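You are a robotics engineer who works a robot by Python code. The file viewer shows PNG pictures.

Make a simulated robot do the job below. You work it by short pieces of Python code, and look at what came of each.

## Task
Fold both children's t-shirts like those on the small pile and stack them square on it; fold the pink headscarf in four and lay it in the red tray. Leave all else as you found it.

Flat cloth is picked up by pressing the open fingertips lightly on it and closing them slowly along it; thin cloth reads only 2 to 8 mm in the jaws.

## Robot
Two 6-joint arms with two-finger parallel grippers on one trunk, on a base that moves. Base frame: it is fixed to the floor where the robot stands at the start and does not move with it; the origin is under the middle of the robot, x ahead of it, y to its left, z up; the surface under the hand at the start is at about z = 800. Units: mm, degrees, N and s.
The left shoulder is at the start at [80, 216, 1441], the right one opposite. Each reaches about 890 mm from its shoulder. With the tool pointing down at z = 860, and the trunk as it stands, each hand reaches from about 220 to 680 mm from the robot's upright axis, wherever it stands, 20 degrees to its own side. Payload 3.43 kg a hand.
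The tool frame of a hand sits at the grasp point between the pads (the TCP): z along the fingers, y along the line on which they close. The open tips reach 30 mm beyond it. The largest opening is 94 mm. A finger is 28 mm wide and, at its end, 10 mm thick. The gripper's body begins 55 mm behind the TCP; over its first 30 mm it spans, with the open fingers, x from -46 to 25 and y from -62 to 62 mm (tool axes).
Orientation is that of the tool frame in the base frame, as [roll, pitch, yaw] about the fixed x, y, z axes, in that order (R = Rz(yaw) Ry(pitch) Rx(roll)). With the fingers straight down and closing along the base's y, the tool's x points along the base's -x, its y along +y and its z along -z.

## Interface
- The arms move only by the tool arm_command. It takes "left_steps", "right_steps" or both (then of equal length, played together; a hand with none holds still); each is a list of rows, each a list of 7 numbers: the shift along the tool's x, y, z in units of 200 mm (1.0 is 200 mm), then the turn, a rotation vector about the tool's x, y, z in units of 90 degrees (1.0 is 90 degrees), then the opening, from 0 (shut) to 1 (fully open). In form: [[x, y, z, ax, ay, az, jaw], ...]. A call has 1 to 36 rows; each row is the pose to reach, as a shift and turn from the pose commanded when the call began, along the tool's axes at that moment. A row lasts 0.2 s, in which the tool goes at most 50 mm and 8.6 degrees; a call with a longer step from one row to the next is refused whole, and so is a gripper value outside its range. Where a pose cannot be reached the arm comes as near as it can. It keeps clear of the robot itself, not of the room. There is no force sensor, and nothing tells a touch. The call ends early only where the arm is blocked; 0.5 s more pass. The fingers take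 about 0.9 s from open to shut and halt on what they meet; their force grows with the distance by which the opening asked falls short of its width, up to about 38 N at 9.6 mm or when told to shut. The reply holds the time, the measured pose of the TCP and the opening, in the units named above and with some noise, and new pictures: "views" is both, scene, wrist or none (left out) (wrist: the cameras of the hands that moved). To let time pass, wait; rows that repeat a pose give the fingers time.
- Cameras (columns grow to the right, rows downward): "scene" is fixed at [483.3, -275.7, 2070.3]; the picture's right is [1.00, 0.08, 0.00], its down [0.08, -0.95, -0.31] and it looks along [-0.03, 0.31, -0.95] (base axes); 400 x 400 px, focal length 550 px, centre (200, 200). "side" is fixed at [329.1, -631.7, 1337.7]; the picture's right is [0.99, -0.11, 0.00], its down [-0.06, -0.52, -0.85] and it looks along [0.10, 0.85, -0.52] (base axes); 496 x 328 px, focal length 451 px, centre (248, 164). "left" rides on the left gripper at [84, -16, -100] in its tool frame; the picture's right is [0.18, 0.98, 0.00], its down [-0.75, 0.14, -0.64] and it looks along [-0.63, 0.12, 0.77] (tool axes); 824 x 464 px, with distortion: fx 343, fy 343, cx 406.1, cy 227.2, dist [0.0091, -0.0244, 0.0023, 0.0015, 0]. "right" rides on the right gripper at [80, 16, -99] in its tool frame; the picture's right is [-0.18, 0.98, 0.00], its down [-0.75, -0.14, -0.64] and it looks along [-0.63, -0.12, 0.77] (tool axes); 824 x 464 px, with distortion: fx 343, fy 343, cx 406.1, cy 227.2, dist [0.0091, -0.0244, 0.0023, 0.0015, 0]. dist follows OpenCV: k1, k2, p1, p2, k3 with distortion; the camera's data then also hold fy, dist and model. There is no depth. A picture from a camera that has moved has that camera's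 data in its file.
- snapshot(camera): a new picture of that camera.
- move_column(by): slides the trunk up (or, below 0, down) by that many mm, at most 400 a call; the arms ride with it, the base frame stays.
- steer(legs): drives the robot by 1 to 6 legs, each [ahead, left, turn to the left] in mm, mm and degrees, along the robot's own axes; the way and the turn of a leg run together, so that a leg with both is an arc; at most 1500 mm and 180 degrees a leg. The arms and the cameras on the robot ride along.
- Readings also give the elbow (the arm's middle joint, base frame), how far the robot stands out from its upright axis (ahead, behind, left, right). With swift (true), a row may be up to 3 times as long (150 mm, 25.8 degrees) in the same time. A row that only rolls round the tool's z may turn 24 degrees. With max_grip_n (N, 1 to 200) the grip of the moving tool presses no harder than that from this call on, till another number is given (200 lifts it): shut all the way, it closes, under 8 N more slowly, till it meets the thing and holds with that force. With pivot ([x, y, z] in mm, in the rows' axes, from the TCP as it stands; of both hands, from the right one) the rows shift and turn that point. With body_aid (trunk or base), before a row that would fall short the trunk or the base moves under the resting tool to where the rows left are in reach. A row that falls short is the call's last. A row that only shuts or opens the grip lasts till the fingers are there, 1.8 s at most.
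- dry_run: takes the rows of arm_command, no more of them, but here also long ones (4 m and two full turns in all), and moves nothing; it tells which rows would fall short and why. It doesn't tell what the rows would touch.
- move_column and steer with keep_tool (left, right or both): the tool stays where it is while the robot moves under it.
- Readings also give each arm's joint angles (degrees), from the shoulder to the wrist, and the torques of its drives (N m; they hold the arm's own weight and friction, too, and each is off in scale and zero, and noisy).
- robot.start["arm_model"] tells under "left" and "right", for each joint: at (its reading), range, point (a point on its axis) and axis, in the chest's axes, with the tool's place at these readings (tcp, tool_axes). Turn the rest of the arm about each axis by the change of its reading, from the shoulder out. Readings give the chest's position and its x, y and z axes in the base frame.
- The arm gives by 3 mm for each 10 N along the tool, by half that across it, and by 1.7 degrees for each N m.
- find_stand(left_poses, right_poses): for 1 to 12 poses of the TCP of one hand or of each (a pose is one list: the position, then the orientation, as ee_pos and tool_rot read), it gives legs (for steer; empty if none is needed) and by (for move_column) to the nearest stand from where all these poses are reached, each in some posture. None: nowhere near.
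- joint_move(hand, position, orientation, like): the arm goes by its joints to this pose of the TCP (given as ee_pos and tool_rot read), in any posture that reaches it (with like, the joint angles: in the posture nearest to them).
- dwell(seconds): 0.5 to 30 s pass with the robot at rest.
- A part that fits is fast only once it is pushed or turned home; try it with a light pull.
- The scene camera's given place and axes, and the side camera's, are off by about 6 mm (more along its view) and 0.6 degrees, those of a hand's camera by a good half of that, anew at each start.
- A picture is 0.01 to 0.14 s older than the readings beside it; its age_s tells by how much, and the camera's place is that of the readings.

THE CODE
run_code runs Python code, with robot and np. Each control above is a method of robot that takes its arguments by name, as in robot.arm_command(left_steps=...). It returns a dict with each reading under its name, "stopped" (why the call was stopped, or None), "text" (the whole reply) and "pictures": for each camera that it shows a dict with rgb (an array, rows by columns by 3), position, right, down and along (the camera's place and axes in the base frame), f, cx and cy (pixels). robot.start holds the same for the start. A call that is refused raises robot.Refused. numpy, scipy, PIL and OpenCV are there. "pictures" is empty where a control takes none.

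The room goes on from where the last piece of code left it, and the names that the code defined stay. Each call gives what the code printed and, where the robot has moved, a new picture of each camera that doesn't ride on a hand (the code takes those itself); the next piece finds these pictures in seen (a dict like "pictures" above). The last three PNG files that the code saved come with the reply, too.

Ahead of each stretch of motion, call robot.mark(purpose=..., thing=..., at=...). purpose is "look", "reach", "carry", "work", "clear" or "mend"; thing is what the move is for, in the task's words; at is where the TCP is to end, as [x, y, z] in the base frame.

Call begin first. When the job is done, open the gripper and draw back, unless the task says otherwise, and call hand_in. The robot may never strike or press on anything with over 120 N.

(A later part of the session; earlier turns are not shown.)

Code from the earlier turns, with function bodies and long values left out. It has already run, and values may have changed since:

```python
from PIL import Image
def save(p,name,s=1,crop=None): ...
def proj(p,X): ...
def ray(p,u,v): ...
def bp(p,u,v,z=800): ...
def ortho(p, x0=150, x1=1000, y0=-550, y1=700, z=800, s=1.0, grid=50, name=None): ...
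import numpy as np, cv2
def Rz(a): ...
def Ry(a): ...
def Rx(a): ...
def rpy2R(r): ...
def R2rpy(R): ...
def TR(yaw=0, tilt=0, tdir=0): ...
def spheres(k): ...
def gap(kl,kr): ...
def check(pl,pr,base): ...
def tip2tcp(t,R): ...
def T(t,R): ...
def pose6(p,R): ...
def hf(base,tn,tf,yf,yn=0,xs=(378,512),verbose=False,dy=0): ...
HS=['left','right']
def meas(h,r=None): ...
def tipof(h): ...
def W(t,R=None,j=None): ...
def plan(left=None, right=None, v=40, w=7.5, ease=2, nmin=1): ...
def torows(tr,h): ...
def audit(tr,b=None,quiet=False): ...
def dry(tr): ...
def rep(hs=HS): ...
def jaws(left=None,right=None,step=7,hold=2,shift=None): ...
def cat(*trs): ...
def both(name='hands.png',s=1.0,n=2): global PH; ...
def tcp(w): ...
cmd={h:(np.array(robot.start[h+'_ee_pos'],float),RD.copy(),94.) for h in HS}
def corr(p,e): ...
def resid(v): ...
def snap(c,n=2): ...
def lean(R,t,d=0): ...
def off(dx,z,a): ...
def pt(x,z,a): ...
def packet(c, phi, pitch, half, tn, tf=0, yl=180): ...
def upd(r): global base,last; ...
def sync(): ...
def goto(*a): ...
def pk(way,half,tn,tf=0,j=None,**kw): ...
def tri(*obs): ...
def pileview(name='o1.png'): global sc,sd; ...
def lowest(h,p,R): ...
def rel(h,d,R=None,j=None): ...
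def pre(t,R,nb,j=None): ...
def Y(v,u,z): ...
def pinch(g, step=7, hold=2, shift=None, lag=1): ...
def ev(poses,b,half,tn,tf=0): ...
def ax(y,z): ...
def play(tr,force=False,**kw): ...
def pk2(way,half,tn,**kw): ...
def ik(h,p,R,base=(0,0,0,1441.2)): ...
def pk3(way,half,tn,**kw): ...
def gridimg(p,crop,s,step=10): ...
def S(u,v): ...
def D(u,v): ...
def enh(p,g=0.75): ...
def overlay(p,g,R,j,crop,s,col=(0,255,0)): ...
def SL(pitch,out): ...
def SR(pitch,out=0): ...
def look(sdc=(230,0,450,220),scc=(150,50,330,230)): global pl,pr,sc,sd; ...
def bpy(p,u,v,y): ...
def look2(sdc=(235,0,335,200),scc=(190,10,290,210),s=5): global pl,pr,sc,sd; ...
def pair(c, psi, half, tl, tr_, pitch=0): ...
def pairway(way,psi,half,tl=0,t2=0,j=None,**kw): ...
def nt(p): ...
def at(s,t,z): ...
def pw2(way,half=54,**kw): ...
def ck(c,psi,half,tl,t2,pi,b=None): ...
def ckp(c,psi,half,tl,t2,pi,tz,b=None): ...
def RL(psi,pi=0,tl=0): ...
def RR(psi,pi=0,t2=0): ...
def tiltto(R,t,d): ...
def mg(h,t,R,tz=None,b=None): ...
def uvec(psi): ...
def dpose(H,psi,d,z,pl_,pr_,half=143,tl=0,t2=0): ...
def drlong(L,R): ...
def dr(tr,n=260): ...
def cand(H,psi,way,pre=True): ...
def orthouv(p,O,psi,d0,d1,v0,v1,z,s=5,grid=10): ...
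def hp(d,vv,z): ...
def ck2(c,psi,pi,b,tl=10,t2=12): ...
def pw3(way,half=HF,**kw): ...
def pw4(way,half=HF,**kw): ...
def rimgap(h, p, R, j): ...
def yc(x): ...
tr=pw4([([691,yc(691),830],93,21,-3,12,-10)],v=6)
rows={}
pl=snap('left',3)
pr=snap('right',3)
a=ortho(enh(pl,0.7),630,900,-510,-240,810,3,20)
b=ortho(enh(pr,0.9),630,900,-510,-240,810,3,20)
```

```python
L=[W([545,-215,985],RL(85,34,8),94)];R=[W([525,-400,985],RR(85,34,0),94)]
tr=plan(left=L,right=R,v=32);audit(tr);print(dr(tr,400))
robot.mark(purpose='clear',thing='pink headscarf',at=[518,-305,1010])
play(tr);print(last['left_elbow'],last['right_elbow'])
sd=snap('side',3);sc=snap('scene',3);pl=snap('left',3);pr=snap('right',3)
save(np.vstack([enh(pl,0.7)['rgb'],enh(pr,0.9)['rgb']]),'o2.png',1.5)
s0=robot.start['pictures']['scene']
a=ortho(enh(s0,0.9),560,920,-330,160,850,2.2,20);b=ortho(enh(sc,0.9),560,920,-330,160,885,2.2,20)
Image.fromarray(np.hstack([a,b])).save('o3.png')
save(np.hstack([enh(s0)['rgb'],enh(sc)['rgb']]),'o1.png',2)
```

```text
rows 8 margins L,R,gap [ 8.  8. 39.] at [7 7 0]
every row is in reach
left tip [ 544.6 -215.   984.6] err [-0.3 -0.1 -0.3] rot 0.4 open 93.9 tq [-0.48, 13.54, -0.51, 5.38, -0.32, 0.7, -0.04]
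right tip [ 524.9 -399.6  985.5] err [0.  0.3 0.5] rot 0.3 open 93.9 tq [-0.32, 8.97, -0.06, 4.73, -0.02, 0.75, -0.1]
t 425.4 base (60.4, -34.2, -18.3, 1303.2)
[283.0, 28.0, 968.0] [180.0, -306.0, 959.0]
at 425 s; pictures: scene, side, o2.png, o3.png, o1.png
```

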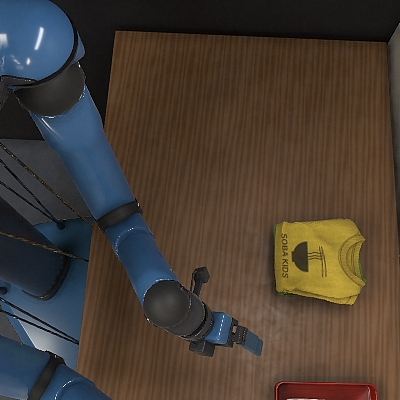

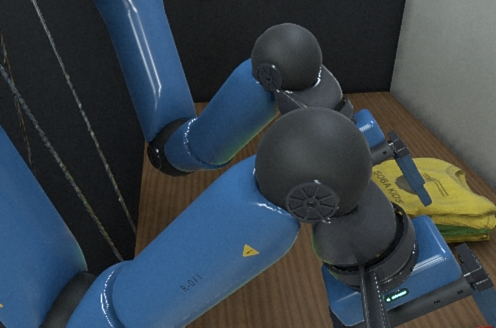

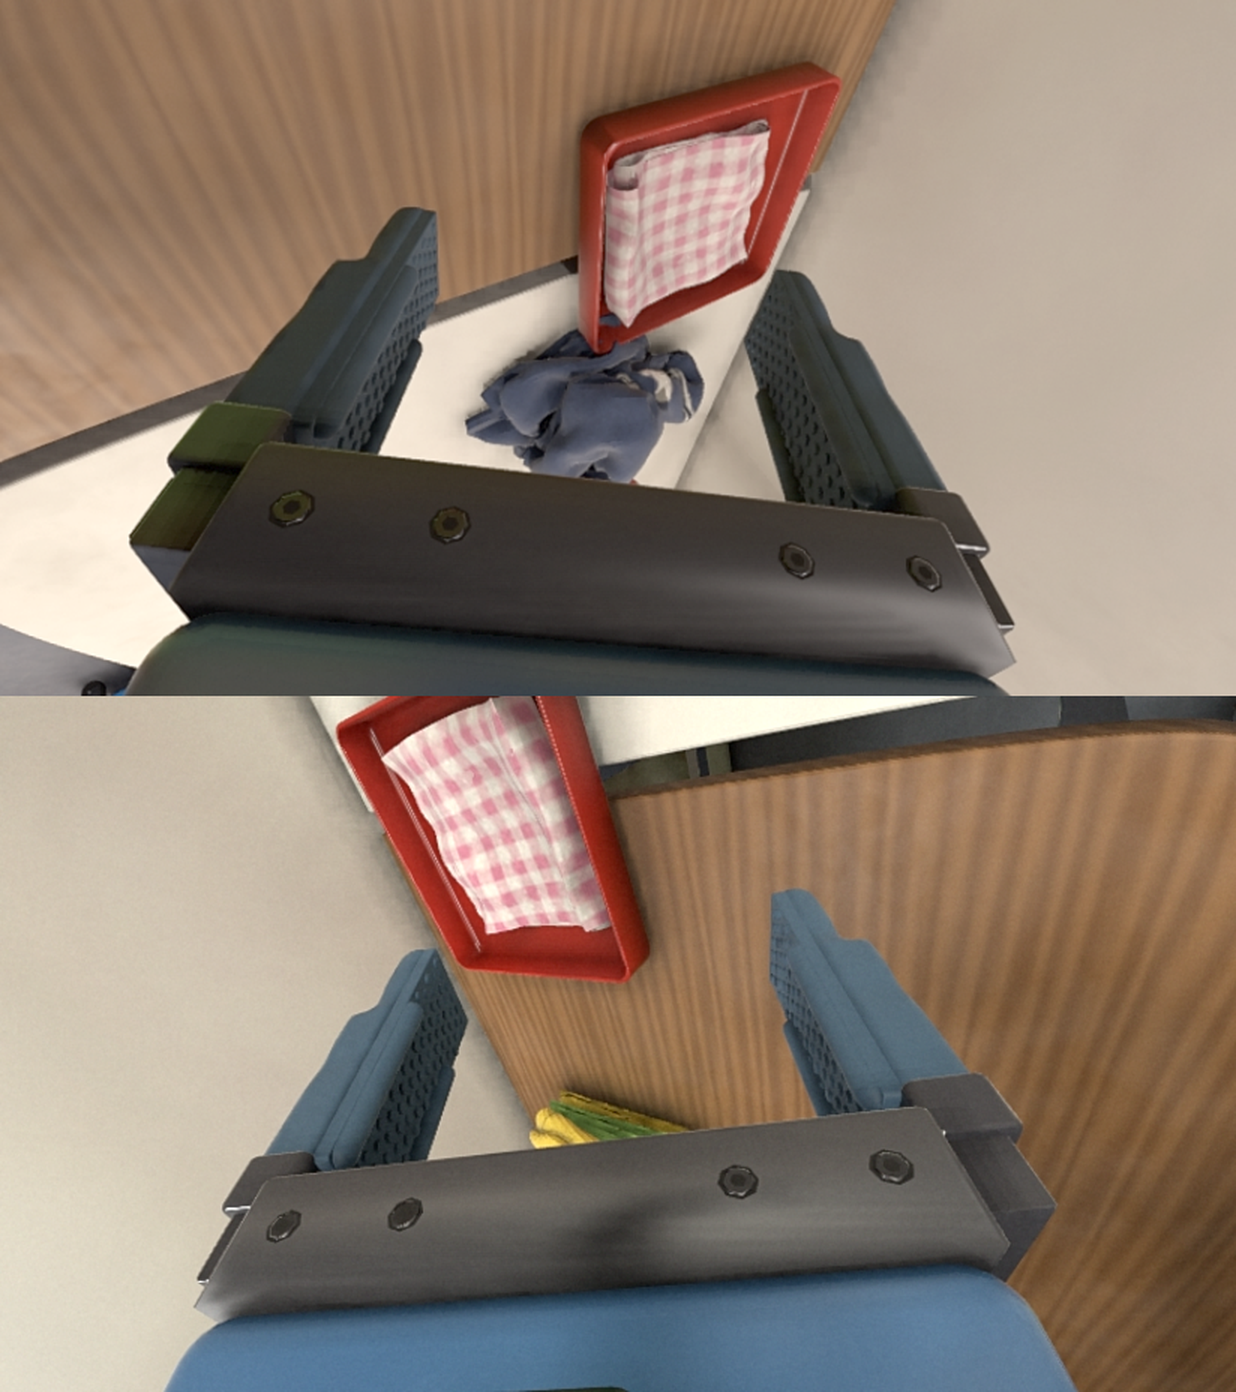

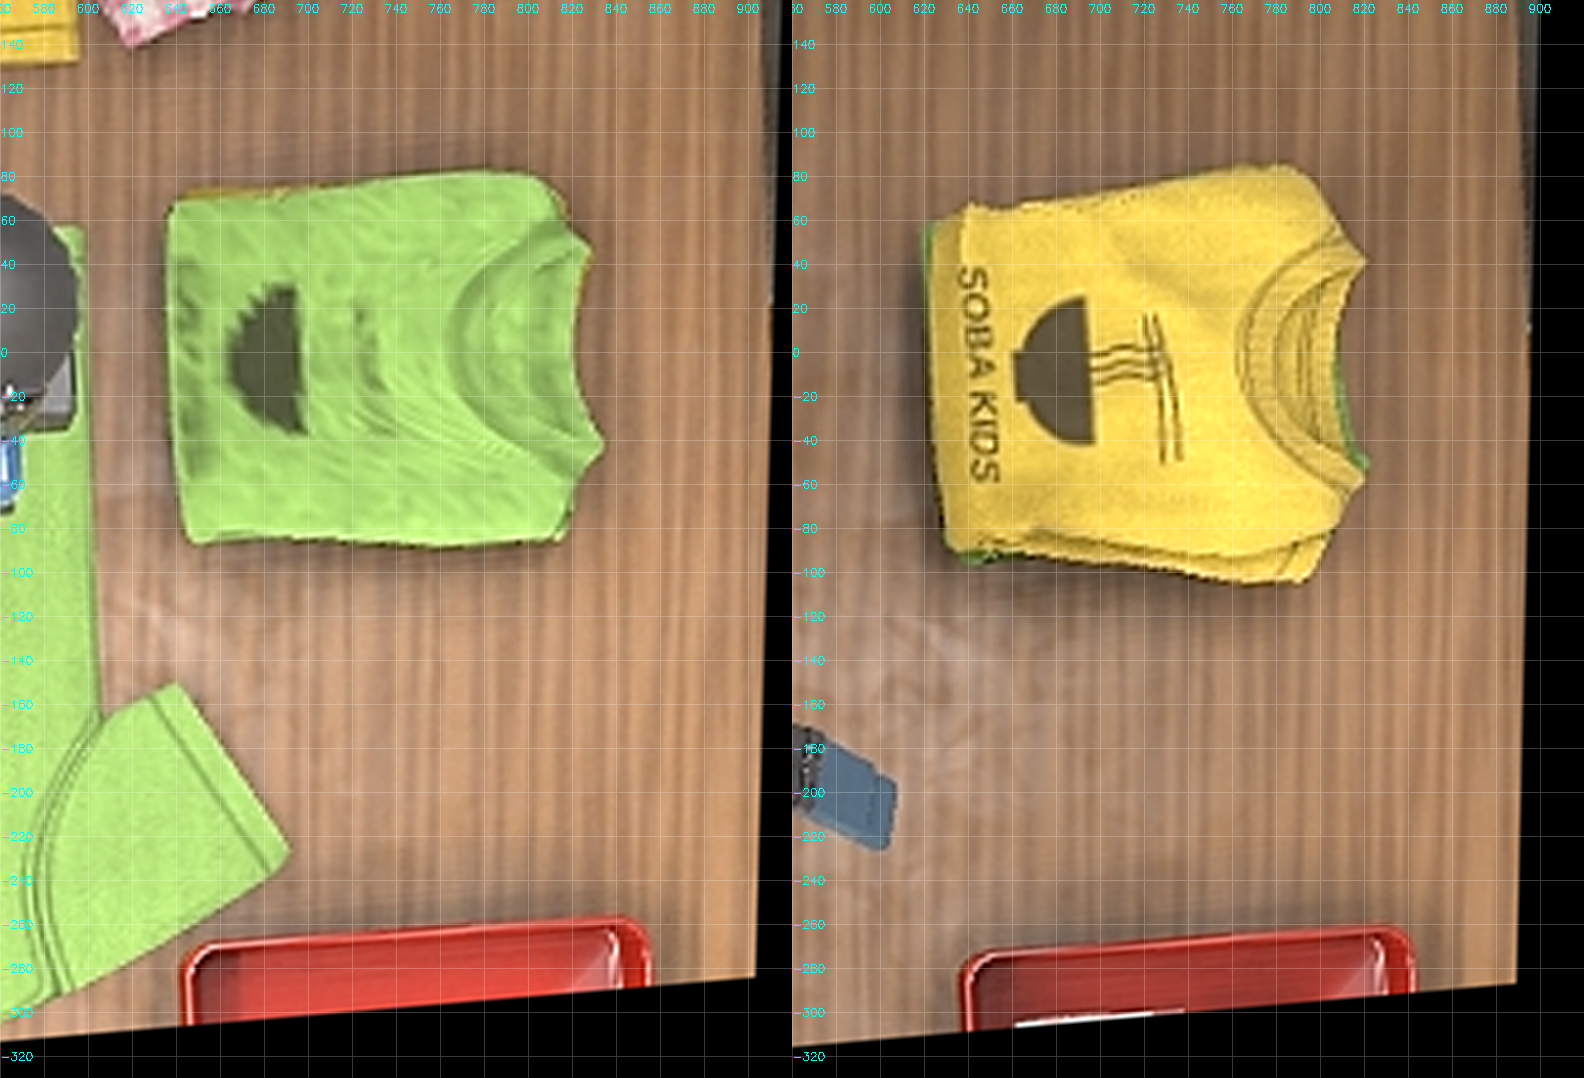

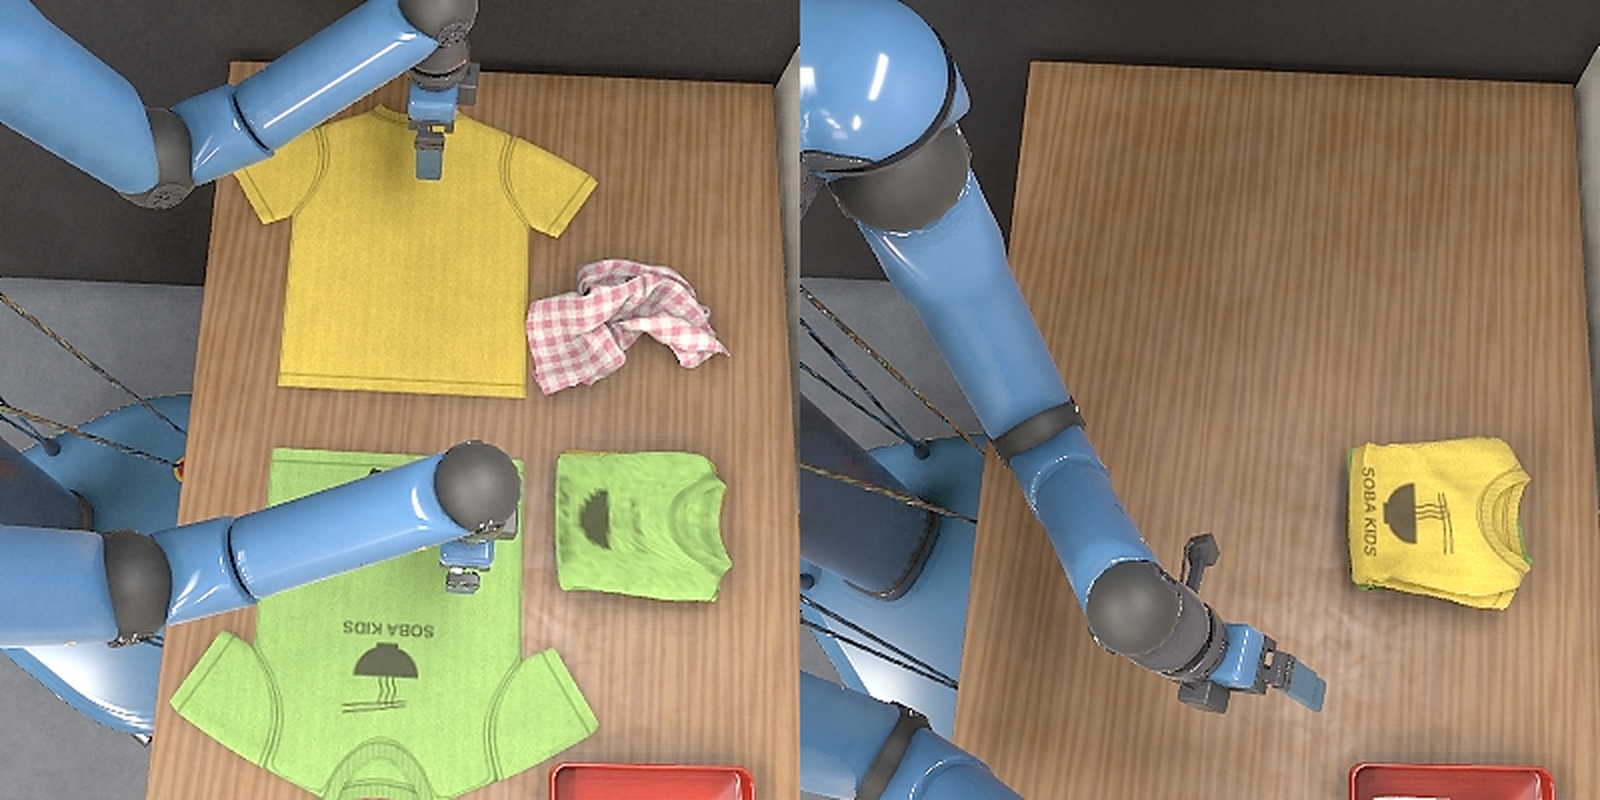

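Request:
hand_in()

```text
Handed in.
```

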